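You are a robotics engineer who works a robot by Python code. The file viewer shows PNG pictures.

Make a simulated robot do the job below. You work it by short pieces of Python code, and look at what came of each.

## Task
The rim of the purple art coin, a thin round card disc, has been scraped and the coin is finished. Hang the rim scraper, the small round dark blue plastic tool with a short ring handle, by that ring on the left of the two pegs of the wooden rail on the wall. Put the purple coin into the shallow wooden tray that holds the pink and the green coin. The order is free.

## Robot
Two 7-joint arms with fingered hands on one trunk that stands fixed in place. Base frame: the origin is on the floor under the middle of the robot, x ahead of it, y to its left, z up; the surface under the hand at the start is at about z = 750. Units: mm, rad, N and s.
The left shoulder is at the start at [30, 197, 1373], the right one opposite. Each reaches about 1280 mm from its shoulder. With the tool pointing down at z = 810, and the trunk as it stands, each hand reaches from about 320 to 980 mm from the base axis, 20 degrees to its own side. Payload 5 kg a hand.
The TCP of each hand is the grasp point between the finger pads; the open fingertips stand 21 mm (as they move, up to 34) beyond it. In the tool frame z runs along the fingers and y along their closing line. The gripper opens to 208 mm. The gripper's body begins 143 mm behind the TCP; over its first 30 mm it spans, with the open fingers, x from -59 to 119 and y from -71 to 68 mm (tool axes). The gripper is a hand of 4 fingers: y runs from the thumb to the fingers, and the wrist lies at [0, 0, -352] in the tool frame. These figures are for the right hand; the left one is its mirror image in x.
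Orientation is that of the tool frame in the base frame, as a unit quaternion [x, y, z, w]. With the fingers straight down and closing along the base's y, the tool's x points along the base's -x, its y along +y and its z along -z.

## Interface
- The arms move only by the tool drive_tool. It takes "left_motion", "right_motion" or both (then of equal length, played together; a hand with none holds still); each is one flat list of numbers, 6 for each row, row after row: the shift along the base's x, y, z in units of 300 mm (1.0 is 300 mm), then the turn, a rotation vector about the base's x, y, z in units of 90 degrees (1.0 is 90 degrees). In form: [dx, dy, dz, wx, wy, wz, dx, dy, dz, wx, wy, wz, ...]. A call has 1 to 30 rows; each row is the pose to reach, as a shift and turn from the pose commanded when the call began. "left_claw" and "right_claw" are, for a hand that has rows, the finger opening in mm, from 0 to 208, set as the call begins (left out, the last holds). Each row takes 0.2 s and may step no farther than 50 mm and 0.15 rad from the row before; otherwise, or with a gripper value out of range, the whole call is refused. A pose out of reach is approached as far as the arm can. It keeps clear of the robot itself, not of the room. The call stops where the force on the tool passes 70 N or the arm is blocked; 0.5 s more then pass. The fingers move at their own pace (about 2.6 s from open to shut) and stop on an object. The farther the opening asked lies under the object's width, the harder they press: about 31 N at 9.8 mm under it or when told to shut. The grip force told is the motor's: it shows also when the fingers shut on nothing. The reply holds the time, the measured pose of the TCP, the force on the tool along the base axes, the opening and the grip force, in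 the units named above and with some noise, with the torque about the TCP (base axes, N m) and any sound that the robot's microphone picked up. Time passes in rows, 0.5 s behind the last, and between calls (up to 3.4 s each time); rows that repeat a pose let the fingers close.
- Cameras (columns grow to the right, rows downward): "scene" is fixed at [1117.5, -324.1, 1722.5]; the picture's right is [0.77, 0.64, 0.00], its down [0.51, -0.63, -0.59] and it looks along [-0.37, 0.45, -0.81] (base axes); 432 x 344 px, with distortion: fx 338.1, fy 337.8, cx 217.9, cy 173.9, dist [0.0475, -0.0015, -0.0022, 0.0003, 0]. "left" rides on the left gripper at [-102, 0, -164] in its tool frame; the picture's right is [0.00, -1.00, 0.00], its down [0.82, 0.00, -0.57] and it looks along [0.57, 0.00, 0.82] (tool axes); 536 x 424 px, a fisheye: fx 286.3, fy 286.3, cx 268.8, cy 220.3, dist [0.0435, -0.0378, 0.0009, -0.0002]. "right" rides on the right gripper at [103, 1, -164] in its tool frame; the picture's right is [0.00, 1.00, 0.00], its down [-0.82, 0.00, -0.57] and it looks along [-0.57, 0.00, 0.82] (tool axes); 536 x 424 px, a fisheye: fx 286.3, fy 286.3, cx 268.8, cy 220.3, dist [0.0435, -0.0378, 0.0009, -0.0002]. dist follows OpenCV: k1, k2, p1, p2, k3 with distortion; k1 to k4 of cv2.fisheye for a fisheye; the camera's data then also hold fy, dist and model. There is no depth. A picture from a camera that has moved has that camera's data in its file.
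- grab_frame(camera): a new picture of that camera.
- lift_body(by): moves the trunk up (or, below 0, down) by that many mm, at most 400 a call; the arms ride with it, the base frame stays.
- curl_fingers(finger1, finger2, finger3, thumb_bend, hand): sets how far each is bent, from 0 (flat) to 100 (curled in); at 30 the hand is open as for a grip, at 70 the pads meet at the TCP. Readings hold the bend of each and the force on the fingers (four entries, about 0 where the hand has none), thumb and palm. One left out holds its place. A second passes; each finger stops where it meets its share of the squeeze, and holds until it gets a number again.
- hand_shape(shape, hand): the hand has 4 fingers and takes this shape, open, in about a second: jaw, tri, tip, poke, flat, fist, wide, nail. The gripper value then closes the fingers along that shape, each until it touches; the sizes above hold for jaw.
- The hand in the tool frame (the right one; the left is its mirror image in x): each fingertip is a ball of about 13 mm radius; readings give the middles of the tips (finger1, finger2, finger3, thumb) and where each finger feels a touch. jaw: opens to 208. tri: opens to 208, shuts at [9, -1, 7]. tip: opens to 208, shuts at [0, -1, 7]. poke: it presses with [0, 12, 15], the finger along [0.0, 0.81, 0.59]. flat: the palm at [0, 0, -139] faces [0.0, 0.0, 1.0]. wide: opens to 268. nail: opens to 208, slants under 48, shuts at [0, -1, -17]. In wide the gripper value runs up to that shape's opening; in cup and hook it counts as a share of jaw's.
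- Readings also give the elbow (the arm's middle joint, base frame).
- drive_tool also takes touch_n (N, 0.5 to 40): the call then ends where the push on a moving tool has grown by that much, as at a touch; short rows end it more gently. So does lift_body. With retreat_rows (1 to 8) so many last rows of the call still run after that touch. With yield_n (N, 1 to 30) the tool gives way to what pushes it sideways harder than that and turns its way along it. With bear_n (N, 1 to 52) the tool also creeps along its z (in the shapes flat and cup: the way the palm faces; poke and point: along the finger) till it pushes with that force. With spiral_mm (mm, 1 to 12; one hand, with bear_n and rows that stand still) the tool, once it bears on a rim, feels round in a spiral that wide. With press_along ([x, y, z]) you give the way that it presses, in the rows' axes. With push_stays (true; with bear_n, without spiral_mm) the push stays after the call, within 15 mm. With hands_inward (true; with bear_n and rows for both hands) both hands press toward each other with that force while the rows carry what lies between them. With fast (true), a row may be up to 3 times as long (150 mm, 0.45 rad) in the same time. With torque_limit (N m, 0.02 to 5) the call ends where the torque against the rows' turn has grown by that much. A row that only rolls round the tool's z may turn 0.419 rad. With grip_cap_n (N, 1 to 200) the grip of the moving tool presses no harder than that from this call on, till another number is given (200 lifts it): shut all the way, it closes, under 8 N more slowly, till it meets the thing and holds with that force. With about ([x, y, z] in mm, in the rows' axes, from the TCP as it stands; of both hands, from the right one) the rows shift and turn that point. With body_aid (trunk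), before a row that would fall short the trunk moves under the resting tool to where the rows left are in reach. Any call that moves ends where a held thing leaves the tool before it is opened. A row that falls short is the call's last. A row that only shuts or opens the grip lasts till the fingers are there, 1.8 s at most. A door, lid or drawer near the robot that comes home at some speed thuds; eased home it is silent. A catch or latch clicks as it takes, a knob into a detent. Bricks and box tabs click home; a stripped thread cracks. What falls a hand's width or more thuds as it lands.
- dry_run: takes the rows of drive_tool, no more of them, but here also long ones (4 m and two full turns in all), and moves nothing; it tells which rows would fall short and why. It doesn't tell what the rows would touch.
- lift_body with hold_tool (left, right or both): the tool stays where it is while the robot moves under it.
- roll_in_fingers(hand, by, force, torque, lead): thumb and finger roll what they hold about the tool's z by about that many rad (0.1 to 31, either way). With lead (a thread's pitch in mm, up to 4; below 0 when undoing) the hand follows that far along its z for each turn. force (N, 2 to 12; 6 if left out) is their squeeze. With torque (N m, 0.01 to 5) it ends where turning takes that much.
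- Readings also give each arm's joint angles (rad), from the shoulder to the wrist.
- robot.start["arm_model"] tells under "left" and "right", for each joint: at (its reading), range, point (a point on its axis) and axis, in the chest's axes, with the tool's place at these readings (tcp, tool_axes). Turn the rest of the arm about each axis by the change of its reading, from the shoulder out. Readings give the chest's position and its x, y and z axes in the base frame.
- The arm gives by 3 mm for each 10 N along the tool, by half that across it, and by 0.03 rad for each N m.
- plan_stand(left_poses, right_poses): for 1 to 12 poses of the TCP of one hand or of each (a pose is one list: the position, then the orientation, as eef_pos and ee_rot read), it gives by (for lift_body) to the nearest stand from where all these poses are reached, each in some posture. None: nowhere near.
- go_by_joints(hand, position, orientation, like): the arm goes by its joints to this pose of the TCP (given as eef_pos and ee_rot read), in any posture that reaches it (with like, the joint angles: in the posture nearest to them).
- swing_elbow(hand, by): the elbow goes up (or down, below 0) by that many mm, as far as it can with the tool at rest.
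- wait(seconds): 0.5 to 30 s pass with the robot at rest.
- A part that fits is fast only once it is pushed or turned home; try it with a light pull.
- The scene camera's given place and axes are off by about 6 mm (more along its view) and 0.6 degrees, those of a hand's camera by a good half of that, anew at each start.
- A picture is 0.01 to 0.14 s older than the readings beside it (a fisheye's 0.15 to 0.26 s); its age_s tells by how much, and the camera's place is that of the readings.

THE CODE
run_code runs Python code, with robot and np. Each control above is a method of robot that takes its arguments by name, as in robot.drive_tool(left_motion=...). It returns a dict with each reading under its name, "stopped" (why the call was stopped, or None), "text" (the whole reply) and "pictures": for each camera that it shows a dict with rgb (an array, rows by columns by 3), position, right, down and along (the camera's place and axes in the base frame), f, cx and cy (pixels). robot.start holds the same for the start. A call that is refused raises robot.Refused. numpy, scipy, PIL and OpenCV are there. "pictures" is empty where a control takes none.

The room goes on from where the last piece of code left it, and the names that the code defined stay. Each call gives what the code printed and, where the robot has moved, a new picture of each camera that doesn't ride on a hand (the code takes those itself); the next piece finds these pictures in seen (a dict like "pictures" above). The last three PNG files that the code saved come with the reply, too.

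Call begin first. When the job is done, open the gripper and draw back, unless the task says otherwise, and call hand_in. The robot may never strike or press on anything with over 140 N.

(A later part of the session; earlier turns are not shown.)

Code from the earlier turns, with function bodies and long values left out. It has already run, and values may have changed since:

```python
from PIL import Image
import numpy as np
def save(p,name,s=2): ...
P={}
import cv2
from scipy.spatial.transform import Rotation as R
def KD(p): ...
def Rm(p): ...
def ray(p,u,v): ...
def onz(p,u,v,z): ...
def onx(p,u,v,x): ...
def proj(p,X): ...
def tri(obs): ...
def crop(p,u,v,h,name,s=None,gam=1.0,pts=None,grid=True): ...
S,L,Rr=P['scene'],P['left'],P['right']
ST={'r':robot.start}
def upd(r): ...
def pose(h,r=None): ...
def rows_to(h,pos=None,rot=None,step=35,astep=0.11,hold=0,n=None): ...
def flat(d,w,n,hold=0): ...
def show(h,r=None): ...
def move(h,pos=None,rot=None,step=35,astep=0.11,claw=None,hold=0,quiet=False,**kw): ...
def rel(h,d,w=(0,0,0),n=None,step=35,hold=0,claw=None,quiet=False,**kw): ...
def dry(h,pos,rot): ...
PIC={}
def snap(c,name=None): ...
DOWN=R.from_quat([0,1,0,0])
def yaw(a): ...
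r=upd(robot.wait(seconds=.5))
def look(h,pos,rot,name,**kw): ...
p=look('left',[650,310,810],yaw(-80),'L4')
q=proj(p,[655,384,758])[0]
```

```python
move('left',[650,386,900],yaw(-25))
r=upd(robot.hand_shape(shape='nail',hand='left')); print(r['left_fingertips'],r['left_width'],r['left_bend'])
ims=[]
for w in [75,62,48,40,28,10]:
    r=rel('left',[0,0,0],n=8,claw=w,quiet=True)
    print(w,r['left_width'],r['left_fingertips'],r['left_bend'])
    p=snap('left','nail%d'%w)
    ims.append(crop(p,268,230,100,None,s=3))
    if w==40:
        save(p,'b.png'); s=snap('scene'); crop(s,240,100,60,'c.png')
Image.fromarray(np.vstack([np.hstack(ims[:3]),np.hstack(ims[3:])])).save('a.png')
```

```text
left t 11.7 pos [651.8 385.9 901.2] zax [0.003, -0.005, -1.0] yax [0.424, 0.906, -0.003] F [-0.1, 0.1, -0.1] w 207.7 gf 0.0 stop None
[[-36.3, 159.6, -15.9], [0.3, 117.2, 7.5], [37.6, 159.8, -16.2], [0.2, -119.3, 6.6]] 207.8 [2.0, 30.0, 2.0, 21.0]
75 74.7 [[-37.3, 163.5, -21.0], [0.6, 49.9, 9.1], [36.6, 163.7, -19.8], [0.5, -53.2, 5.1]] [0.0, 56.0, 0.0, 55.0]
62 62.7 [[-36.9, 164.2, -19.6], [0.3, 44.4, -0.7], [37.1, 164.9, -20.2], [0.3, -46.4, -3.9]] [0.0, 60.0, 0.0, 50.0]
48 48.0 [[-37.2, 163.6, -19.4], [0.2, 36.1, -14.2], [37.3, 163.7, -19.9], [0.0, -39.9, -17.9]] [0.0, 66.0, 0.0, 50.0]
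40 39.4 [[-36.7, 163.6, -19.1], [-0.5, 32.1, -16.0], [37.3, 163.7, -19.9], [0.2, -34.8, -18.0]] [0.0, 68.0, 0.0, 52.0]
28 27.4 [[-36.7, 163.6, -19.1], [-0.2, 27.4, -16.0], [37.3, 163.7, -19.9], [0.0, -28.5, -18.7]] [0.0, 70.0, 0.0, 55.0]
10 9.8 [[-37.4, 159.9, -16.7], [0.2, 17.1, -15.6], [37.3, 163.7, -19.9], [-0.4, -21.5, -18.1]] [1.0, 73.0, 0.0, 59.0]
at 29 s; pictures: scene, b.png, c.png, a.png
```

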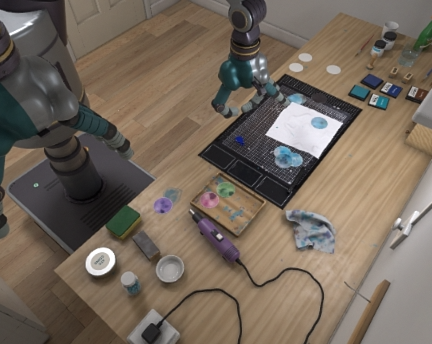

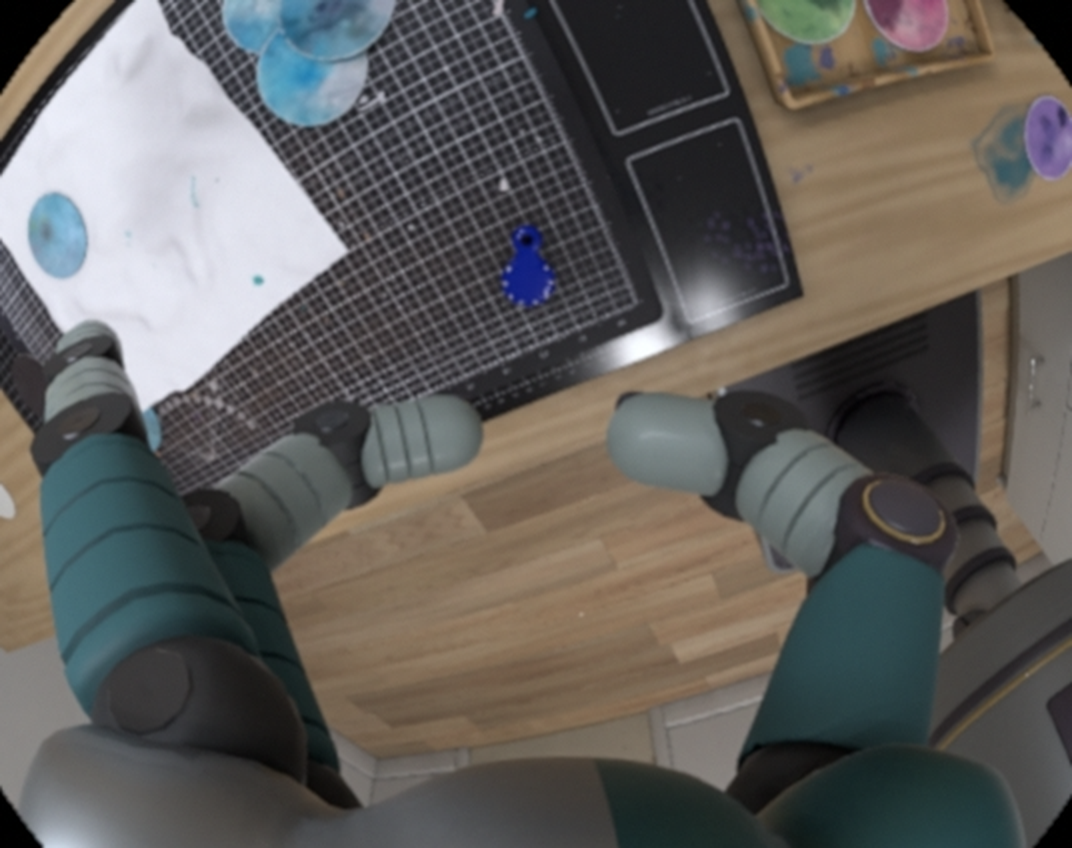

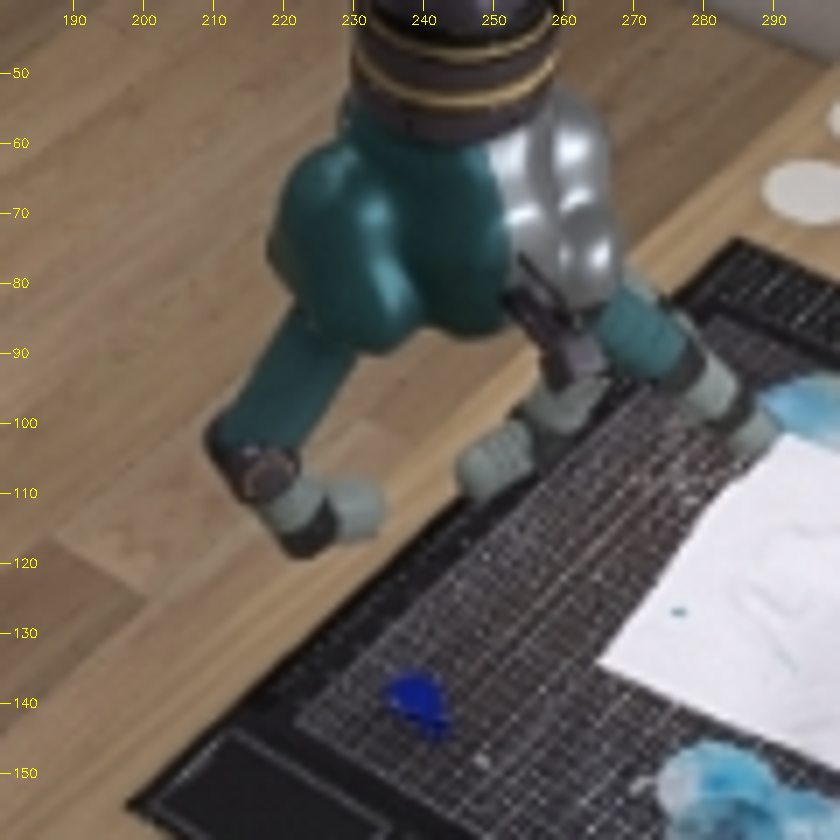

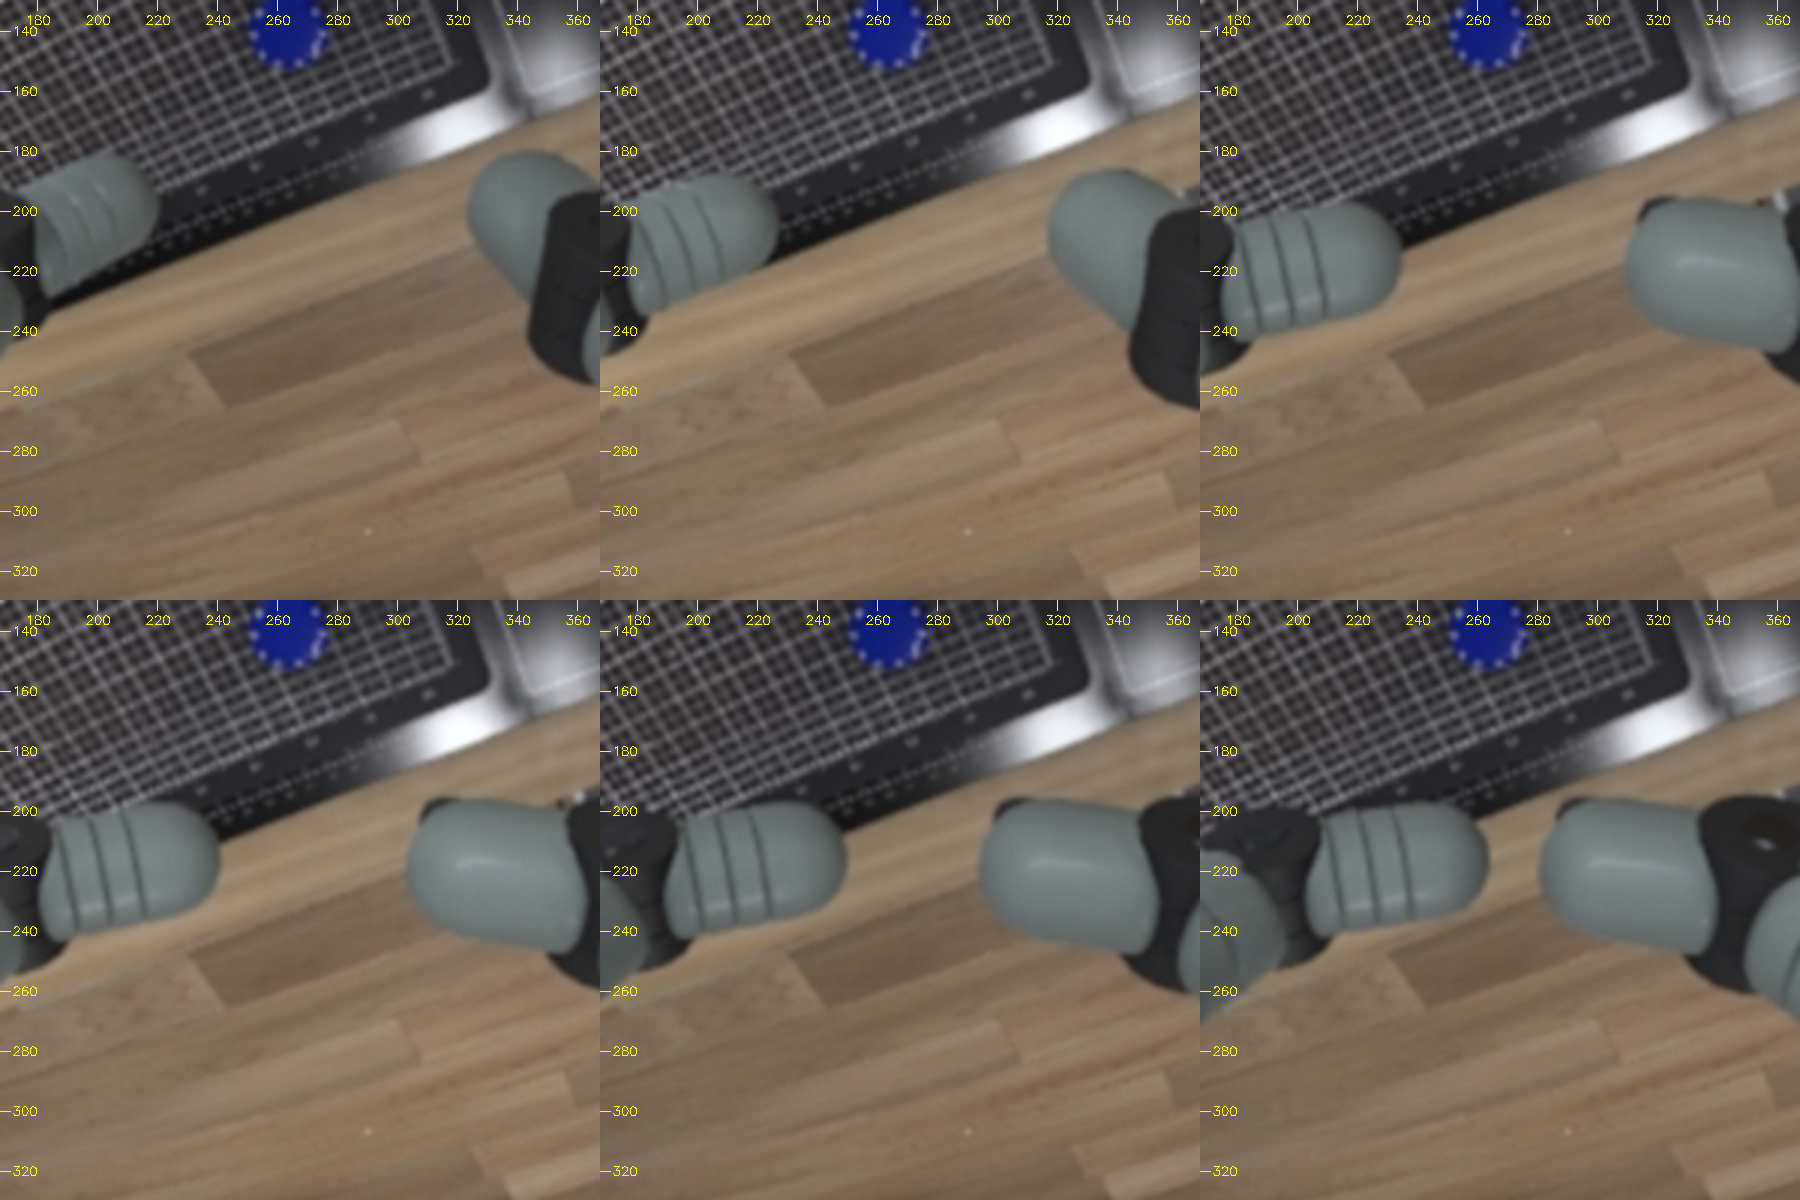

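```python
for w in [75,62,48,40,28,10]:
    p=PIC['nail%d'%w]; print(p['position'],p['along'].tolist(),p['right'].tolist(),p['tcp'],p['R'].as_matrix()[:,2].round(4).tolist())
upd(robot.hand_shape(shape='jaw',hand='left'))
def tilt(a,b): # yaw a, then pitch b about tool y
    return yaw(a)*R.from_euler('y',b,degrees=True)
p=look('left',[680,400,860],yaw(30),'L5')
p=look('left',[700,440,850],yaw(80),'L6')
p=look('left',[660,380,860],tilt(0,-30),'L7')
save(p,'a.png')
p=look('left',[740,330,870],tilt(-25,10),'L8')
save(p,'b.png')
```

```text
[ 743.9  341.4 1063.3] [-0.5174, 0.2388, -0.8218] [-0.4209, -0.907, 0.0015] [652.2 386.1 901.2] [0.002, -0.0004, -1.0]
[ 743.9  341.4 1063.3] [-0.5173, 0.2389, -0.8218] [-0.4209, -0.9071, 0.0013] [652.2 386.1 901.2] [0.002, -0.0004, -1.0]
[ 743.9  341.4 1063.3] [-0.5174, 0.2387, -0.8218] [-0.4209, -0.907, 0.0015] [652.2 386.1 901.2] [0.002, -0.0004, -1.0]
[ 743.9  341.4 1063.3] [-0.5173, 0.2388, -0.8218] [-0.4209, -0.9071, 0.0014] [652.2 386.1 901.2] [0.002, -0.0004, -1.0]
[ 743.9  341.4 1063.3] [-0.5174, 0.2387, -0.8218] [-0.4209, -0.907, 0.0015] [652.1 386.1 901.2] [0.002, -0.0004, -1.0]
[ 743.9  341.4 1063.3] [-0.5174, 0.2387, -0.8218] [-0.4209, -0.9071, 0.0015] [652.2 386.1 901.2] [0.002, -0.0004, -1.0]
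left t 31.9 pos [677.6 399.8 859. ] zax [-0.007, 0.002, -1.0] yax [-0.507, 0.862, 0.005] F [-0.2, 0.4, 0.6] w 207.3 gf 0.0 stop None
left t 32.5 pos [677.6 399.8 859. ] zax [-0.003, 0.003, -1.0] yax [-0.504, 0.864, 0.004] F [0.0, 0.0, 0.6] w 207.3 gf 0.1 stop None
left t 34.6 pos [700.  442.5 850.9] zax [0.002, -0.006, -1.0] yax [-0.986, 0.168, -0.003] F [0.0, 0.7, -0.2] w 207.3 gf 0.0 stop None
left t 35.1 pos [699.9 442.2 850.6] zax [0.004, -0.005, -1.0] yax [-0.985, 0.17, -0.005] F [-0.6, 0.7, 0.1] w 207.3 gf 0.0 stop None
left t 38.9 pos [659.3 378.5 859. ] zax [0.502, 0.001, -0.865] yax [0.001, 1.0, 0.002] F [-0.5, -0.4, 0.1] w 207.3 gf 0.0 stop None
left t 39.4 pos [659.1 378.6 859. ] zax [0.502, 0.001, -0.865] yax [0.001, 1.0, 0.002] F [-0.9, -0.8, 0.5] w 207.3 gf 0.1 stop None
left t 42.2 pos [740.  329.9 871.5] zax [-0.159, 0.076, -0.984] yax [0.424, 0.906, 0.002] F [-0.1, -0.7, -0.1] w 207.3 gf 0.1 stop None
left t 42.7 pos [740.  329.9 871.3] zax [-0.159, 0.076, -0.984] yax [0.424, 0.906, 0.002] F [0.3, 0.7, 0.0] w 207.3 gf 0.1 stop None
at 43 s; pictures: scene, a.png, b.png
```

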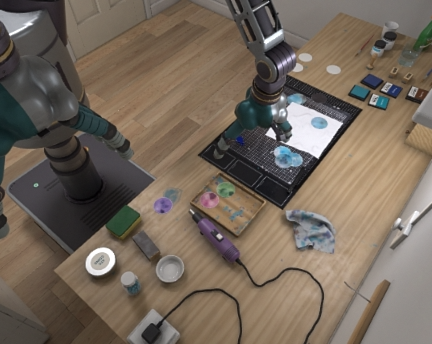

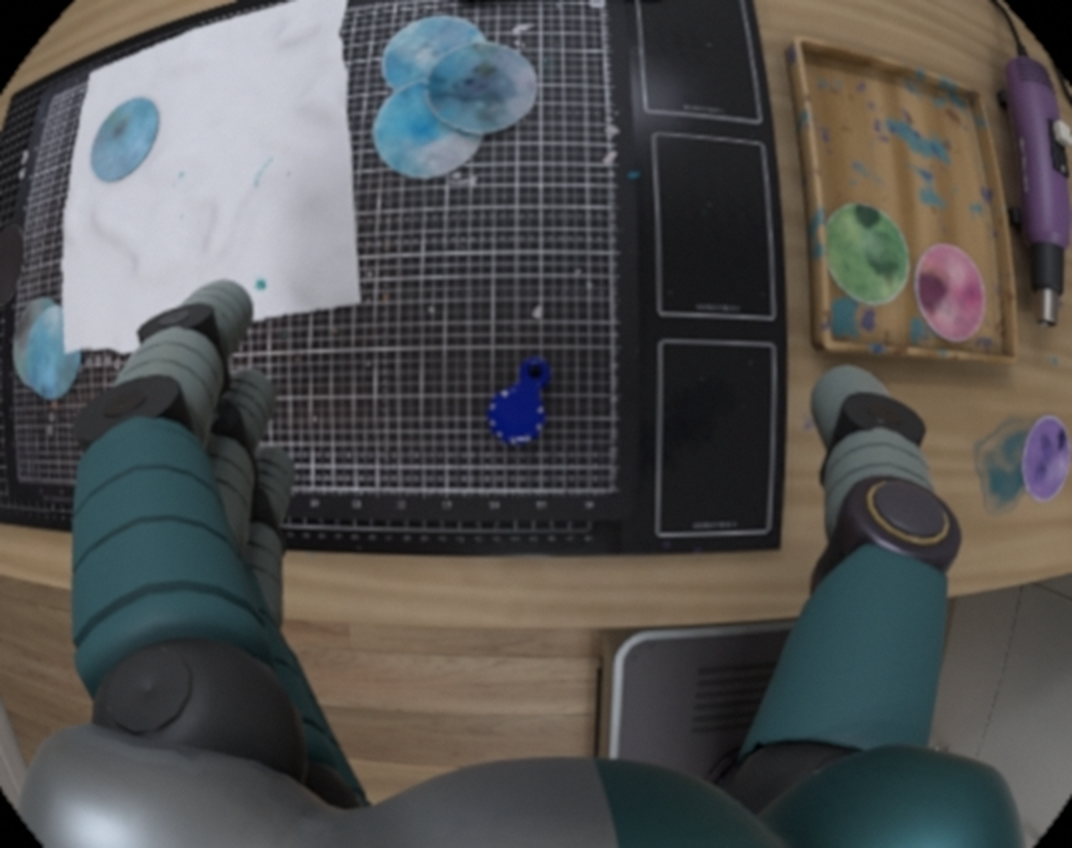

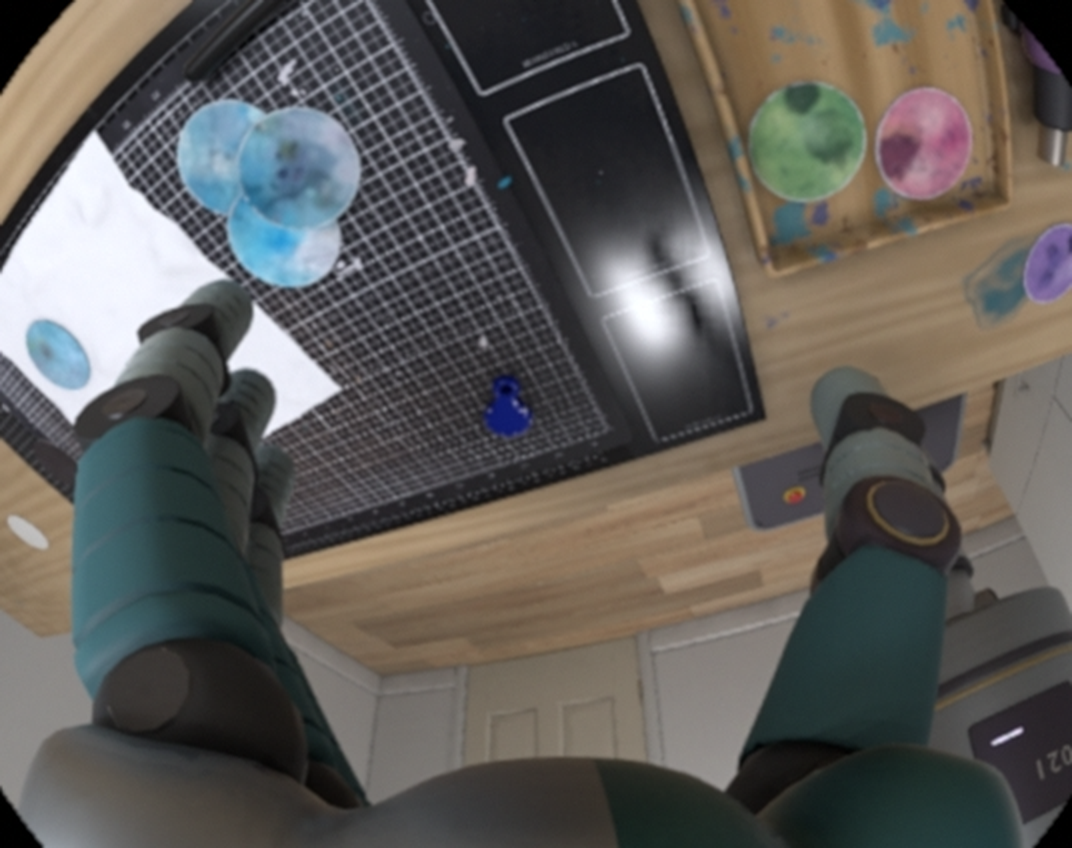

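```python
from scipy.optimize import least_squares
PIC['L0']=P['left']
def rect(p,x0,x1,y0,y1,z,s=1.):
    # image: rows = -x (x1 at top), cols = -y (y1 at left)
    xs=x1-np.arange(int((x1-x0)*s))/s; ys=y1-np.arange(int((y1-y0)*s))/s
    X,Y=np.meshgrid(xs,ys,indexing='ij')
    uv=proj(p,np.c_[X.ravel(),Y.ravel(),np.full(X.size,z)]).astype(np.float32).reshape(X.shape+(2,))
    return cv2.remap(p['rgb'],uv[...,0],uv[...,1],cv2.INTER_CUBIC),uv
def corr(p,m):
    q=dict(p); M=Rm(p); u,_,vt=np.linalg.svd(M); M=u@vt
    q['position']=np.array(p['position'])+M@m[:3]
    M2=M@R.from_rotvec(m[3:6]).as_matrix()
    q['right'],q['down'],q['along']=M2.T
    return q
names=['L1','L2','L3','L4','L5','L6','L7','L8','nail40']
B=(540,900,180,560)
RI={n:rect(PIC[n],*B,755.) for n in names}
Image.fromarray(np.vstack([np.hstack([RI[n][0] for n in names[i:i+3]]) for i in (0,3,6)])).save('a.png')
```

```text
at 43 s; pictures: a.png
```

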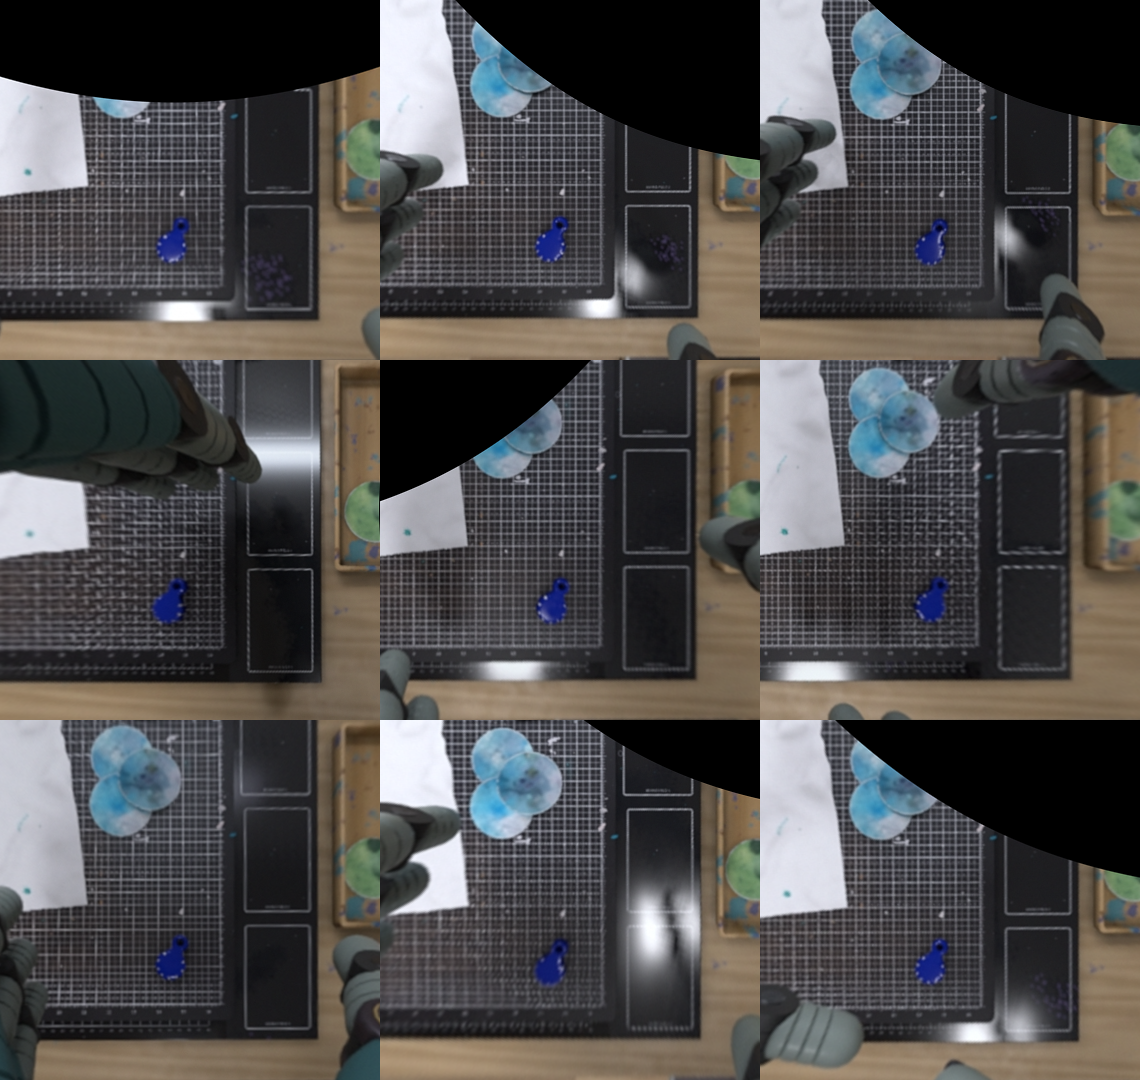

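```python
feats=[(182,192),(233,114),(245,205),(310,205),(245,309),(310,309),(245,190),(310,190),(245,88),(310,88),(87,185),(27,171),(142,119),(221,105),(222,285),(317,318),(222,88),(172,22),(245,74),(310,74),(84,288),(134,293),(184,293),(208,293)]
def gray(a): return cv2.GaussianBlur(a.astype(np.float32).mean(2),(0,0),0.8)
def subpk(res):
    _,mx,_,(x,y)=cv2.minMaxLoc(res)
    if x in(0,res.shape[1]-1) or y in(0,res.shape[0]-1): return None
    dx=.5*(res[y,x-1]-res[y,x+1])/(res[y,x-1]-2*res[y,x]+res[y,x+1]); dy=.5*(res[y-1,x]-res[y+1,x])/(res[y-1,x]-2*res[y,x]+res[y+1,x])
    return x+dx,y+dy,mx
ref=gray(RI['L7'][0]); obs=[]; h=11; sr=7
for i,(u,v) in enumerate(feats):
    T=ref[v-h:v+h+1,u-h:u+h+1]
    for n in names:
        g=gray(RI[n][0]); W=g[v-h-sr:v+h+sr+1,u-h-sr:u+h+sr+1]
        if W.shape!=(2*(h+sr)+1,)*2: continue
        k=subpk(cv2.matchTemplate(W,T,cv2.TM_CCOEFF_NORMED))
        if k is None or k[2]<0.8: continue
        X=[B[1]-(v+k[1]-sr),B[3]-(u+k[0]-sr),755.]
        obs.append((i,n,proj(PIC[n],X)[0]))
print(len(obs))
X0=np.array([[B[1]-v,B[3]-u] for u,v in feats],float)
def res(x):
    m=x[:6]; z=x[6]; X=np.c_[x[7:].reshape(-1,2),np.full(len(feats),z)]
    X[10,2]+=1;X[11,2]+=1
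    C={n:corr(PIC[n],m) for n in names}
    return np.concatenate([proj(C[n],X[i])[0]-uv for i,n,uv in obs]+[m[:3]/4*.3,m[3:]/.006*.3,(x[7:]-X0.ravel())*1e-3])
s=least_squares(res,np.r_[np.zeros(6),755,X0.ravel()],loss='soft_l1',f_scale=.5,x_scale='jac')
ML=s.x[:6]; print(ML[:3],np.degrees(ML[3:]),s.x[6]); e=s.fun[:2*len(obs)].reshape(-1,2)
print('rms',np.sqrt((e**2).mean()),np.median(abs(e)))
for n in names:
    k=[j for j,o in enumerate(obs) if o[1]==n]; print(n,len(k),e[k].mean(0),e[k].std(0))
cov=np.linalg.inv(s.jac.T@s.jac)*.3**2; print(np.sqrt(np.diag(cov))[:7].round(4).tolist())
FX=np.c_[s.x[7:].reshape(-1,2),np.full(len(feats),s.x[6])]
```

```text
141
[-1.82  2.43 -5.5 ] [-0.15  0.21 -0.21] 756.0063219511933
rms 0.6528090192505771 0.35947822481375624
L1 12 [-0.46  0.37] [0.18 0.19]
L2 12 [1.02 1.9 ] [0.25 0.35]
L3 14 [-0.05 -0.64] [0.21 0.35]
L4 14 [0.07 0.04] [0.31 0.68]
L5 19 [-0.06 -0.45] [0.46 0.4 ]
L6 18 [0.03 0.49] [0.32 0.48]
L7 24 [0.2  0.01] [0.39 0.23]
L8 17 [-0.52 -0.01] [0.24 0.49]
nail40 11 [ 0.17 -0.52] [0.15 0.28]
[0.3503, 0.3578, 0.418, 0.0011, 0.0012, 0.001, 0.1854]
at 43 s; pictures: none, as the robot has not moved
```

```python
import datetime; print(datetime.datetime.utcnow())
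def look(h,pos,rot,name,wait=2.0,**kw):
    move(h,pos,rot,quiet=True,**kw); upd(robot.wait(seconds=wait)); show(h); return snap(h,name)
views=[([700,380,860],tilt(-25,0)),([650,330,820],tilt(-80,0)),([640,370,830],tilt(-45,-25)),([650,386,820],tilt(-25,0)),([660,380,850],tilt(0,-35)),([680,400,950],tilt(0,-10)),([690,400,830],tilt(35,0)),([700,440,840],tilt(80,0)),([690,380,850],tilt(50,-25))]
names=[]
for i,(a,b) in enumerate(views):
    look('left',a,b,'M%d'%i); names.append('M%d'%i)
names+=['nail40']
def track(names,m,FX,refimg=None):
    obs=[]
    for n in names:
        c=corr(PIC[n],m); g=gray(rect(c,*B,FX[0,2])[0])
        for i,(u,v) in enumerate(feats):
            T=ref[v-h:v+h+1,u-h:u+h+1]
            W=g[v-h-sr:v+h+sr+1,u-h-sr:u+h+sr+1]
            if W.shape!=(2*(h+sr)+1,)*2: continue
            k=subpk(cv2.matchTemplate(W,T,cv2.TM_CCOEFF_NORMED))
            if k is None or k[2]<0.8: continue
            obs.append((i,n,proj(c,[B[1]-(v+k[1]-sr),B[3]-(u+k[0]-sr),FX[0,2]])[0]))
    return obs
obs=track(names,ML,FX); print(len(obs))
s=least_squares(res,s.x,loss='soft_l1',f_scale=.5,x_scale='jac')
ML=s.x[:6]; print(ML[:3],np.degrees(ML[3:]),s.x[6]); e=s.fun[:2*len(obs)].reshape(-1,2)
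print('rms',np.sqrt((e**2).mean()),np.median(abs(e)))
for n in names:
    k=[j for j,o in enumerate(obs) if o[1]==n]; print(n,len(k),e[k].mean(0),e[k].std(0))
FX=np.c_[s.x[7:].reshape(-1,2),np.full(len(feats),s.x[6])]
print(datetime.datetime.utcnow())
```

```text
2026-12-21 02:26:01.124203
left t 45.9 pos [699.8 377.4 858.5] zax [0.003, -0.003, -1.0] yax [0.424, 0.906, -0.001] F [0.2, 0.7, -1.1] w 207.3 gf 0.1 stop None
left t 50.1 pos [649.1 333.1 821.3] zax [0.003, 0.0, -1.0] yax [0.985, 0.17, 0.003] F [0.6, -0.5, 0.3] w 207.3 gf 0.0 stop None
left t 54.0 pos [641.6 370.1 829.1] zax [0.289, -0.299, -0.91] yax [0.705, 0.709, -0.009] F [0.7, -0.3, 0.9] w 207.3 gf 0.0 stop None
left t 57.5 pos [650.4 386.  821.6] zax [0.009, 0.002, -1.0] yax [0.422, 0.907, 0.006] F [-0.6, -0.4, -0.1] w 207.3 gf 0.0 stop None
left t 61.4 pos [661.5 381.2 848.8] zax [0.569, -0.002, -0.823] yax [0.001, 1.0, -0.002] F [-0.5, 0.3, -0.1] w 207.3 gf 0.0 stop None
left t 64.7 pos [679.7 399.  949.1] zax [0.177, -0.005, -0.984] yax [0.006, 1.0, -0.003] F [-0.2, 0.0, 0.1] w 207.3 gf 0.1 stop None
left t 68.3 pos [686.4 397.3 831.2] zax [-0.006, 0.006, -1.0] yax [-0.574, 0.819, 0.009] F [0.3, 0.4, 0.4] w 207.3 gf 0.1 stop None
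left t 72.5 pos [701.8 441.8 839.8] zax [0.004, -0.002, -1.0] yax [-0.985, 0.173, -0.004] F [-0.4, -0.3, 0.4] w 207.3 gf 0.1 stop None
left t 76.4 pos [690.3 379.7 851.5] zax [0.272, 0.326, -0.905] yax [-0.768, 0.64, -0.0] F [0.1, 0.1, -0.7] w 207.3 gf 0.0 stop None
171
[-0.95 -0.55 -6.48] [-0.51 -0.03  0.29] 754.0590763144356
rms 0.6408130947355878 0.3785466963237809
M0 14 [ 0.45 -0.71] [0.26 0.38]
M1 14 [-0.55 -0.19] [0.21 0.63]
M2 19 [0.17 0.49] [0.21 0.4 ]
M3 12 [-0.21  0.89] [0.24 0.45]
M4 23 [ 0.33 -0.08] [0.46 0.3 ]
M5 17 [-0.16  0.54] [0.16 0.25]
M6 20 [0.41 0.09] [0.18 0.33]
M7 22 [-0.74  0.04] [0.43 0.51]
M8 18 [ 0.13 -0.63] [0.16 0.25]
nail40 12 [-0.26 -0.14] [0.32 1.8 ]
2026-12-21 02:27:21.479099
at 76 s; pictures: scene
```

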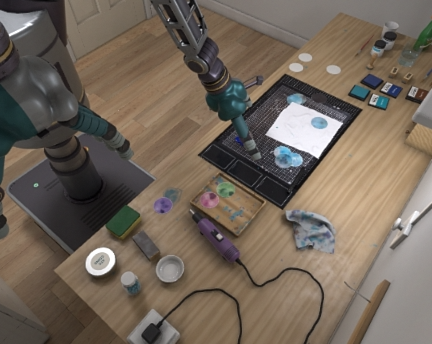

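```python
names=['M%d'%i for i in range(9)]+['L1','L3','L4','L5','L6','L7','L8','nail40']
obs=track(names,ML,FX); print(len(obs))
OI={n:(np.array([o[0] for o in obs if o[1]==n]),np.array([o[2] for o in obs if o[1]==n])) for n in names}
nf=len(feats)
def res2(x):
    m=x[:6]; z=x[6]; X=np.c_[x[7:7+2*nf].reshape(-1,2),np.full(nf,z)]; X[10,2]+=1;X[11,2]+=1
    dv=x[7+2*nf:].reshape(-1,6); out=[]
    for j,n in enumerate(names):
        c=corr(PIC[n],m+dv[j]); out.append((proj(c,X[OI[n][0]])-OI[n][1]).ravel()/.3)
    return np.concatenate(out+[m[:3]/4,m[3:]/.006,(x[7:7+2*nf]-X0.ravel())*1e-2,(dv[:,:3]/.8).ravel(),(dv[:,3:]/.002).ravel()])
s2=least_squares(res2,np.r_[s.x,np.zeros(6*len(names))],loss='soft_l1',f_scale=1.5,x_scale='jac',max_nfev=25)
ML=s2.x[:6]; print(ML[:3],np.degrees(ML[3:]),s2.x[6])
cov=np.linalg.inv(s2.jac.T@s2.jac); print(np.sqrt(np.diag(cov))[:7].round(4).tolist())
dv=s2.x[7+2*nf:].reshape(-1,6); print(np.c_[dv[:,:3],np.degrees(dv[:,3:])])
print(np.median(abs(s2.fun[:2*len(obs)]))*.3)
FX=np.c_[s2.x[7:7+2*nf].reshape(-1,2),np.full(nf,s2.x[6])]
def t2b(p,X): return p['tcp']+p['R'].apply(X)
def b2t(p,X): return p['R'].inv().apply(np.array(X)-p['tcp'])
p=PIC['nail40']; c=corr(p,ML); print(b2t(p,p['position']),b2t(p,c['position']))
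def sph(c,X,r):
    d=X-c['position']; D=np.linalg.norm(d); d/=D; a=np.cross(d,[0.3,.2,1]); a/=np.linalg.norm(a); b=np.cross(d,a)
    t=np.linspace(0,2*np.pi,40); rr=r*D/np.sqrt(D*D-r*r)
    return proj(c,X+rr*(np.outer(np.cos(t),a)+np.outer(np.sin(t),b)))
pts=np.vstack([sph(c,t2b(p,[-0.3,32.1,-16]),13),sph(c,t2b(p,[0.2,-34.8,-18]),13)])
crop(p,272,217,80,'a.png',pts=pts)
```

```text
293
[-1.81  0.4  -5.46] [-0.36  0.26  0.47] 755.6437301263724
[0.5881, 0.6504, 1.7076, 0.0011, 0.0019, 0.0029, 1.1068]
[[ 0.68 -0.18 -0.48  0.09  0.04  0.07]
 [-0.67  0.2   0.19  0.21 -0.05 -0.  ]
 [ 0.31 -0.02 -1.04  0.07  0.02 -0.08]
 [ 0.35  0.24  0.57  0.   -0.02  0.1 ]
 [ 0.63  0.16  0.18  0.05  0.07 -0.17]
 [-0.38  0.55  0.4  -0.07  0.02  0.03]
 [ 0.33 -0.08  0.66 -0.24  0.08  0.06]
 [-0.94 -0.37 -0.34 -0.41 -0.17 -0.16]
 [ 0.14 -0.15  0.06 -0.1  -0.03  0.04]
 [-0.59  0.43 -0.09  0.   -0.06  0.04]
 [ 0.31 -0.37 -0.44  0.12 -0.01  0.05]
 [-0.26  0.68  0.61  0.21 -0.   -0.02]
 [-0.14 -0.19 -0.41 -0.07  0.08 -0.04]
 [ 0.26 -0.23  0.95 -0.48  0.02 -0.15]
 [ 0.23  0.33 -0.56  0.01  0.12 -0.02]
 [-0.35 -0.53  0.34 -0.   -0.04  0.09]
 [-0.14 -0.37 -0.86  0.08 -0.07  0.1 ]]
0.13134938385464068
[-102.33   -0.96 -161.9 ] [-105.1     0.88 -166.61]
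at 76 s; pictures: a.png
```

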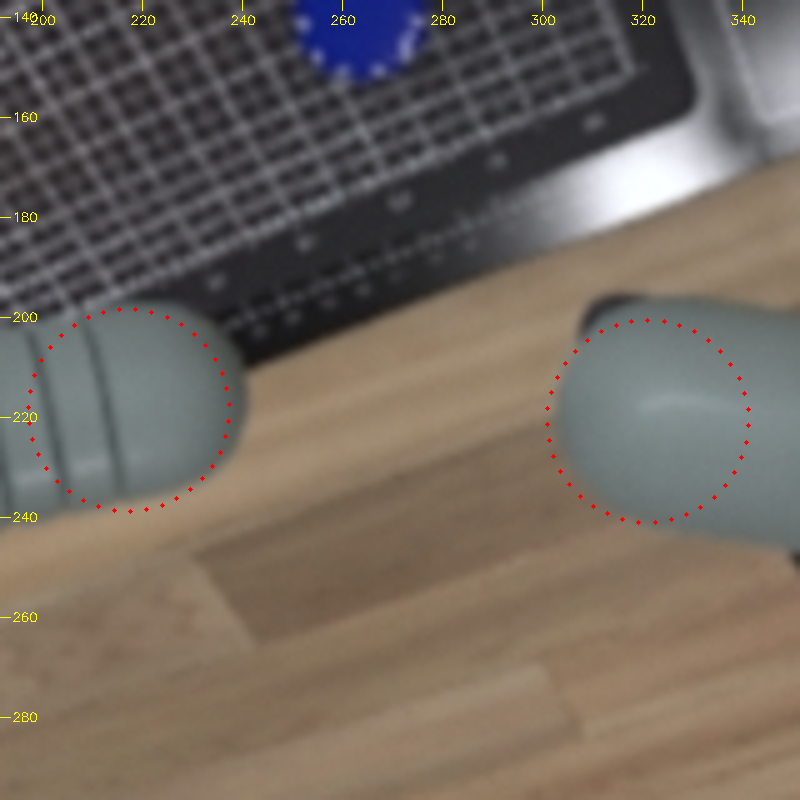

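```python
ZM=FX[0,2]
ims=[]
for n in ['M%d'%i for i in range(9)]:
    j=names.index(n); c=corr(PIC[n],ML+dv[j]); PIC[n+'c']=c
    a,_=rect(c,625,695,350,420,ZM+4,6.)
    a=(255*(a/255.)**.7).astype(np.uint8)
    for k in range(630,695,10): cv2.line(a,(0,int((695-k)*6)),(8,int((695-k)*6)),(255,255,0),1); cv2.putText(a,str(k),(10,int((695-k)*6)+4),0,.35,(255,255,0),1)
    for k in range(360,420,10): cv2.line(a,(int((420-k)*6),0),(int((420-k)*6),8),(255,255,0),1); cv2.putText(a,str(k),(int((420-k)*6)-10,20),0,.35,(255,255,0),1)
    ims.append(a); print(n,c['position']-[655,386,ZM])
Image.fromarray(np.vstack([np.hstack(ims[i:i+3]) for i in (0,3,6)])).save('a.png')
```

```text
M0 [140.77 -52.62 270.97]
M1 [  16.48 -156.23  234.12]
M2 [  8.15 -33.24 270.41]
M3 [ 91.44 -43.72 234.76]
M4 [ -3.84  -3.1  291.23]
M5 [ 98.64  14.71 376.84]
M6 [117.09  72.31 242.39]
M7 [ 61.72 159.71 251.21]
M8 [ 47.72  11.48 292.12]
at 76 s; pictures: a.png
```

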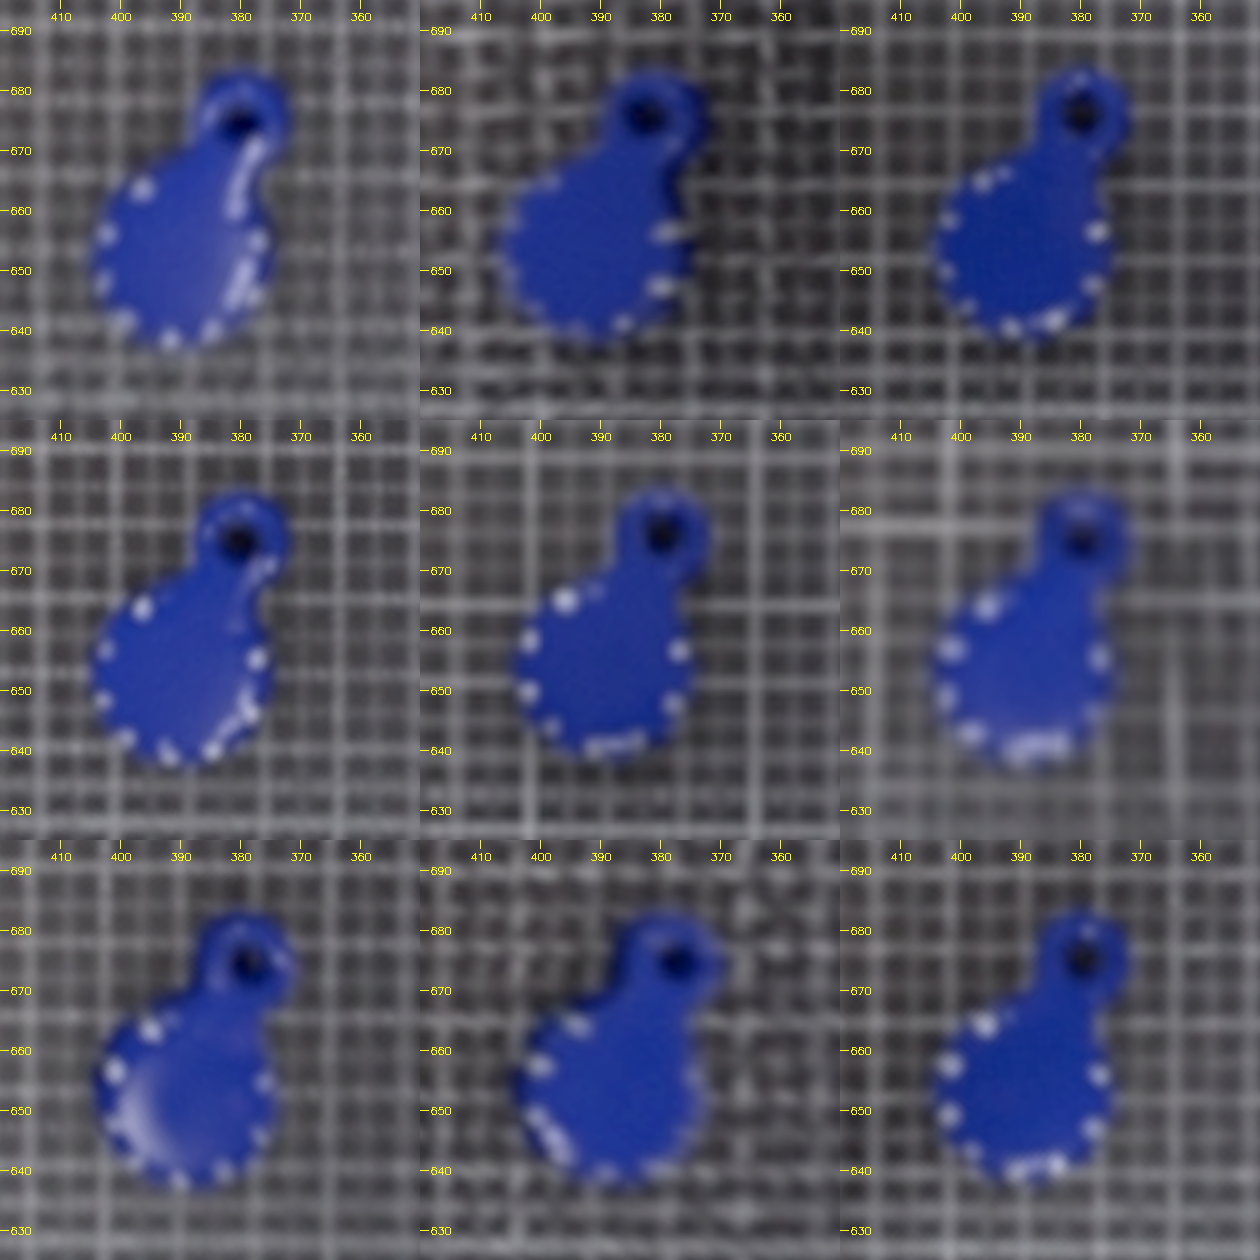

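```python
SC=np.array([653.8,389.3]); SH=-23.5
move('left',[750,300,1050],tilt(0,-20))
dry('left',[950,100,1150],tilt(0,-90))
print(robot.plan_stand(left_poses=[[1200,-7,1048]+tilt(0,-90).as_quat().tolist(),[1165,-7,1056]+tilt(0,-65).as_quat().tolist(),[1100,-7,1056]+tilt(0,-90).as_quat().tolist()])['text'])
```

```text
left t 79.1 pos [ 749.4  301.9 1047.6] zax [0.344, -0.001, -0.939] yax [0.004, 1.0, 0.001] F [0.5, -0.4, -0.9] w 207.3 gf 0.1 stop None
every row is in reach
left fingertips at the last pose, as now bent (base frame): [[960.0, 216.0, 1188.0], [959.0, 215.0, 1151.0], [959.0, 216.0, 1114.0], [957.0, -20.0, 1151.0]]
by: -200.0
at 79 s; pictures: scene
```

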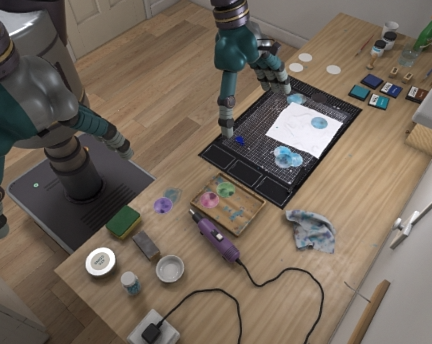

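```python
move('right',[620,-380,1250],DOWN)
move('left',[800,250,1250],tilt(0,-45))
r=upd(robot.lift_body(by=-200)); show('left'); show('right'); print(r['chest position'])
p=look('left',[950,60,1180],tilt(0,-95),'W0'); save(p,'a.png')
print(ST['r']['left_elbow'],ST['r']['left_joint angles'])
```

```text
right t 81.3 pos [ 617.  -382.6 1250.5] zax [-0.002, 0.0, -1.0] yax [0.0, 1.0, 0.0] F [-0.3, 0.5, 0.8] w 207.9 gf 0.1 stop None
left t 83.2 pos [ 802.3  247.7 1249.7] zax [0.706, 0.002, -0.708] yax [-0.001, 1.0, 0.002] F [-0.2, -0.3, -0.3] w 207.3 gf 0.0 stop None
left t 86.2 pos [ 802.2  247.3 1051. ] zax [0.706, -0.001, -0.708] yax [0.002, 1.0, 0.001] F [0.2, 0.0, 0.1] w 207.3 gf 0.1 stop None
right t 86.2 pos [ 616.2 -382.8 1051. ] zax [-0.002, 0.0, -1.0] yax [0.0, 1.0, 0.0] F [0.6, 0.3, -0.1] w 207.9 gf 0.1 stop None
[3.5, -0.3, 1173.4]
left t 90.3 pos [ 951.7   60.3 1176.6] zax [0.996, 0.002, 0.086] yax [-0.001, 1.0, -0.007] F [-0.1, -0.2, -0.9] w 207.3 gf 0.0 stop None
[324.8, 0.8, 1498.7] [-0.867, 0.991, -0.857, 1.969, 0.298, -1.093, 1.775]
at 90 s; pictures: scene, a.png
```

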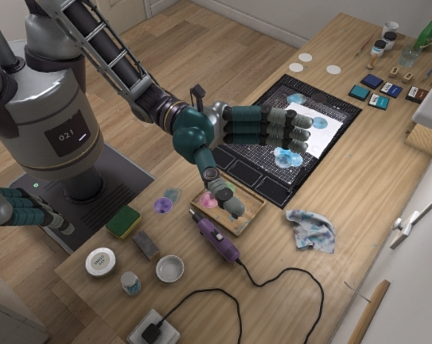

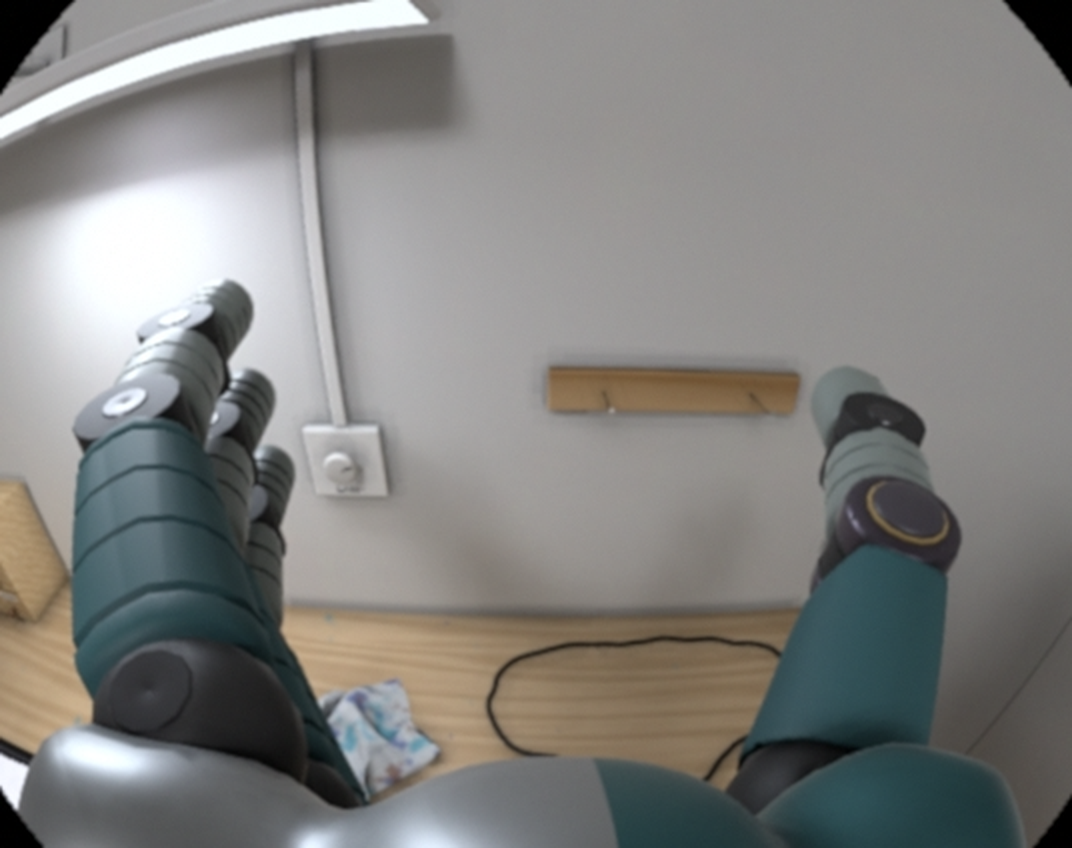

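```python
c=corr(PIC['W0'],ML)
for nm,(u,v) in dict(plateR=(388,495),plateTop=(380,425),knob=(340,468),shelfR=(452,36),railL=(549,410),railR=(793,414)).items(): print(nm,onx(c,u/2,v/2,1238))
ims=[]
PT=np.array([1167,-7,1077.])
vs=[([1080,-7,1060],tilt(0,-85)),([1125,-7,1040],tilt(0,-85)),([1110,30,1050],tilt(-25,-85))]
for i,(a,b) in enumerate(vs):
    p=look('left',a,b,'W%d'%(i+1)); c=corr(p,ML); q=proj(c,[[1190,-6,1072]])[0]
    crop(p,*q,40,'abc'[i]+'.png')
    print(ST['r']['left_elbow'],ST['r']['left_joint angles'])
```

```text
plateR [1238.    206.47  933.  ]
plateTop [1238.    203.69 1013.85]
knob [1238.    252.19  965.09]
shelfR [1238.    122.08 1348.97]
railL [1238.     45.05 1029.5 ]
railR [1238.   -193.36 1027.86]
left t 94.6 pos [1079.2   -2.8 1061.7] zax [0.997, 0.001, -0.083] yax [-0.001, 1.0, 0.001] F [0.3, -0.3, -0.4] w 207.3 gf 0.1 stop None
[394.8, -24.0, 1394.4] [-0.719, 1.227, -0.773, 1.524, 0.398, -0.749, 1.702]
left t 97.4 pos [1127.6   -8.5 1040.2] zax [0.996, -0.003, -0.089] yax [0.003, 1.0, 0.003] F [-0.5, -0.1, 0.1] w 207.3 gf 0.1 stop None
[426.4, -11.3, 1349.8] [-0.644, 1.307, -0.763, 1.34, 0.421, -0.675, 1.676]
left t 101.4 pos [1106.2   28.  1050.3] zax [0.903, -0.421, -0.088] yax [0.423, 0.906, -0.002] F [0.7, -0.2, -0.6] w 207.3 gf 0.1 stop None
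[457.0, 128.1, 1380.3] [-0.367, 1.131, -0.641, 1.4, -0.506, -0.915, 2.103]
at 101 s; pictures: scene, a.png, b.png, c.png
```

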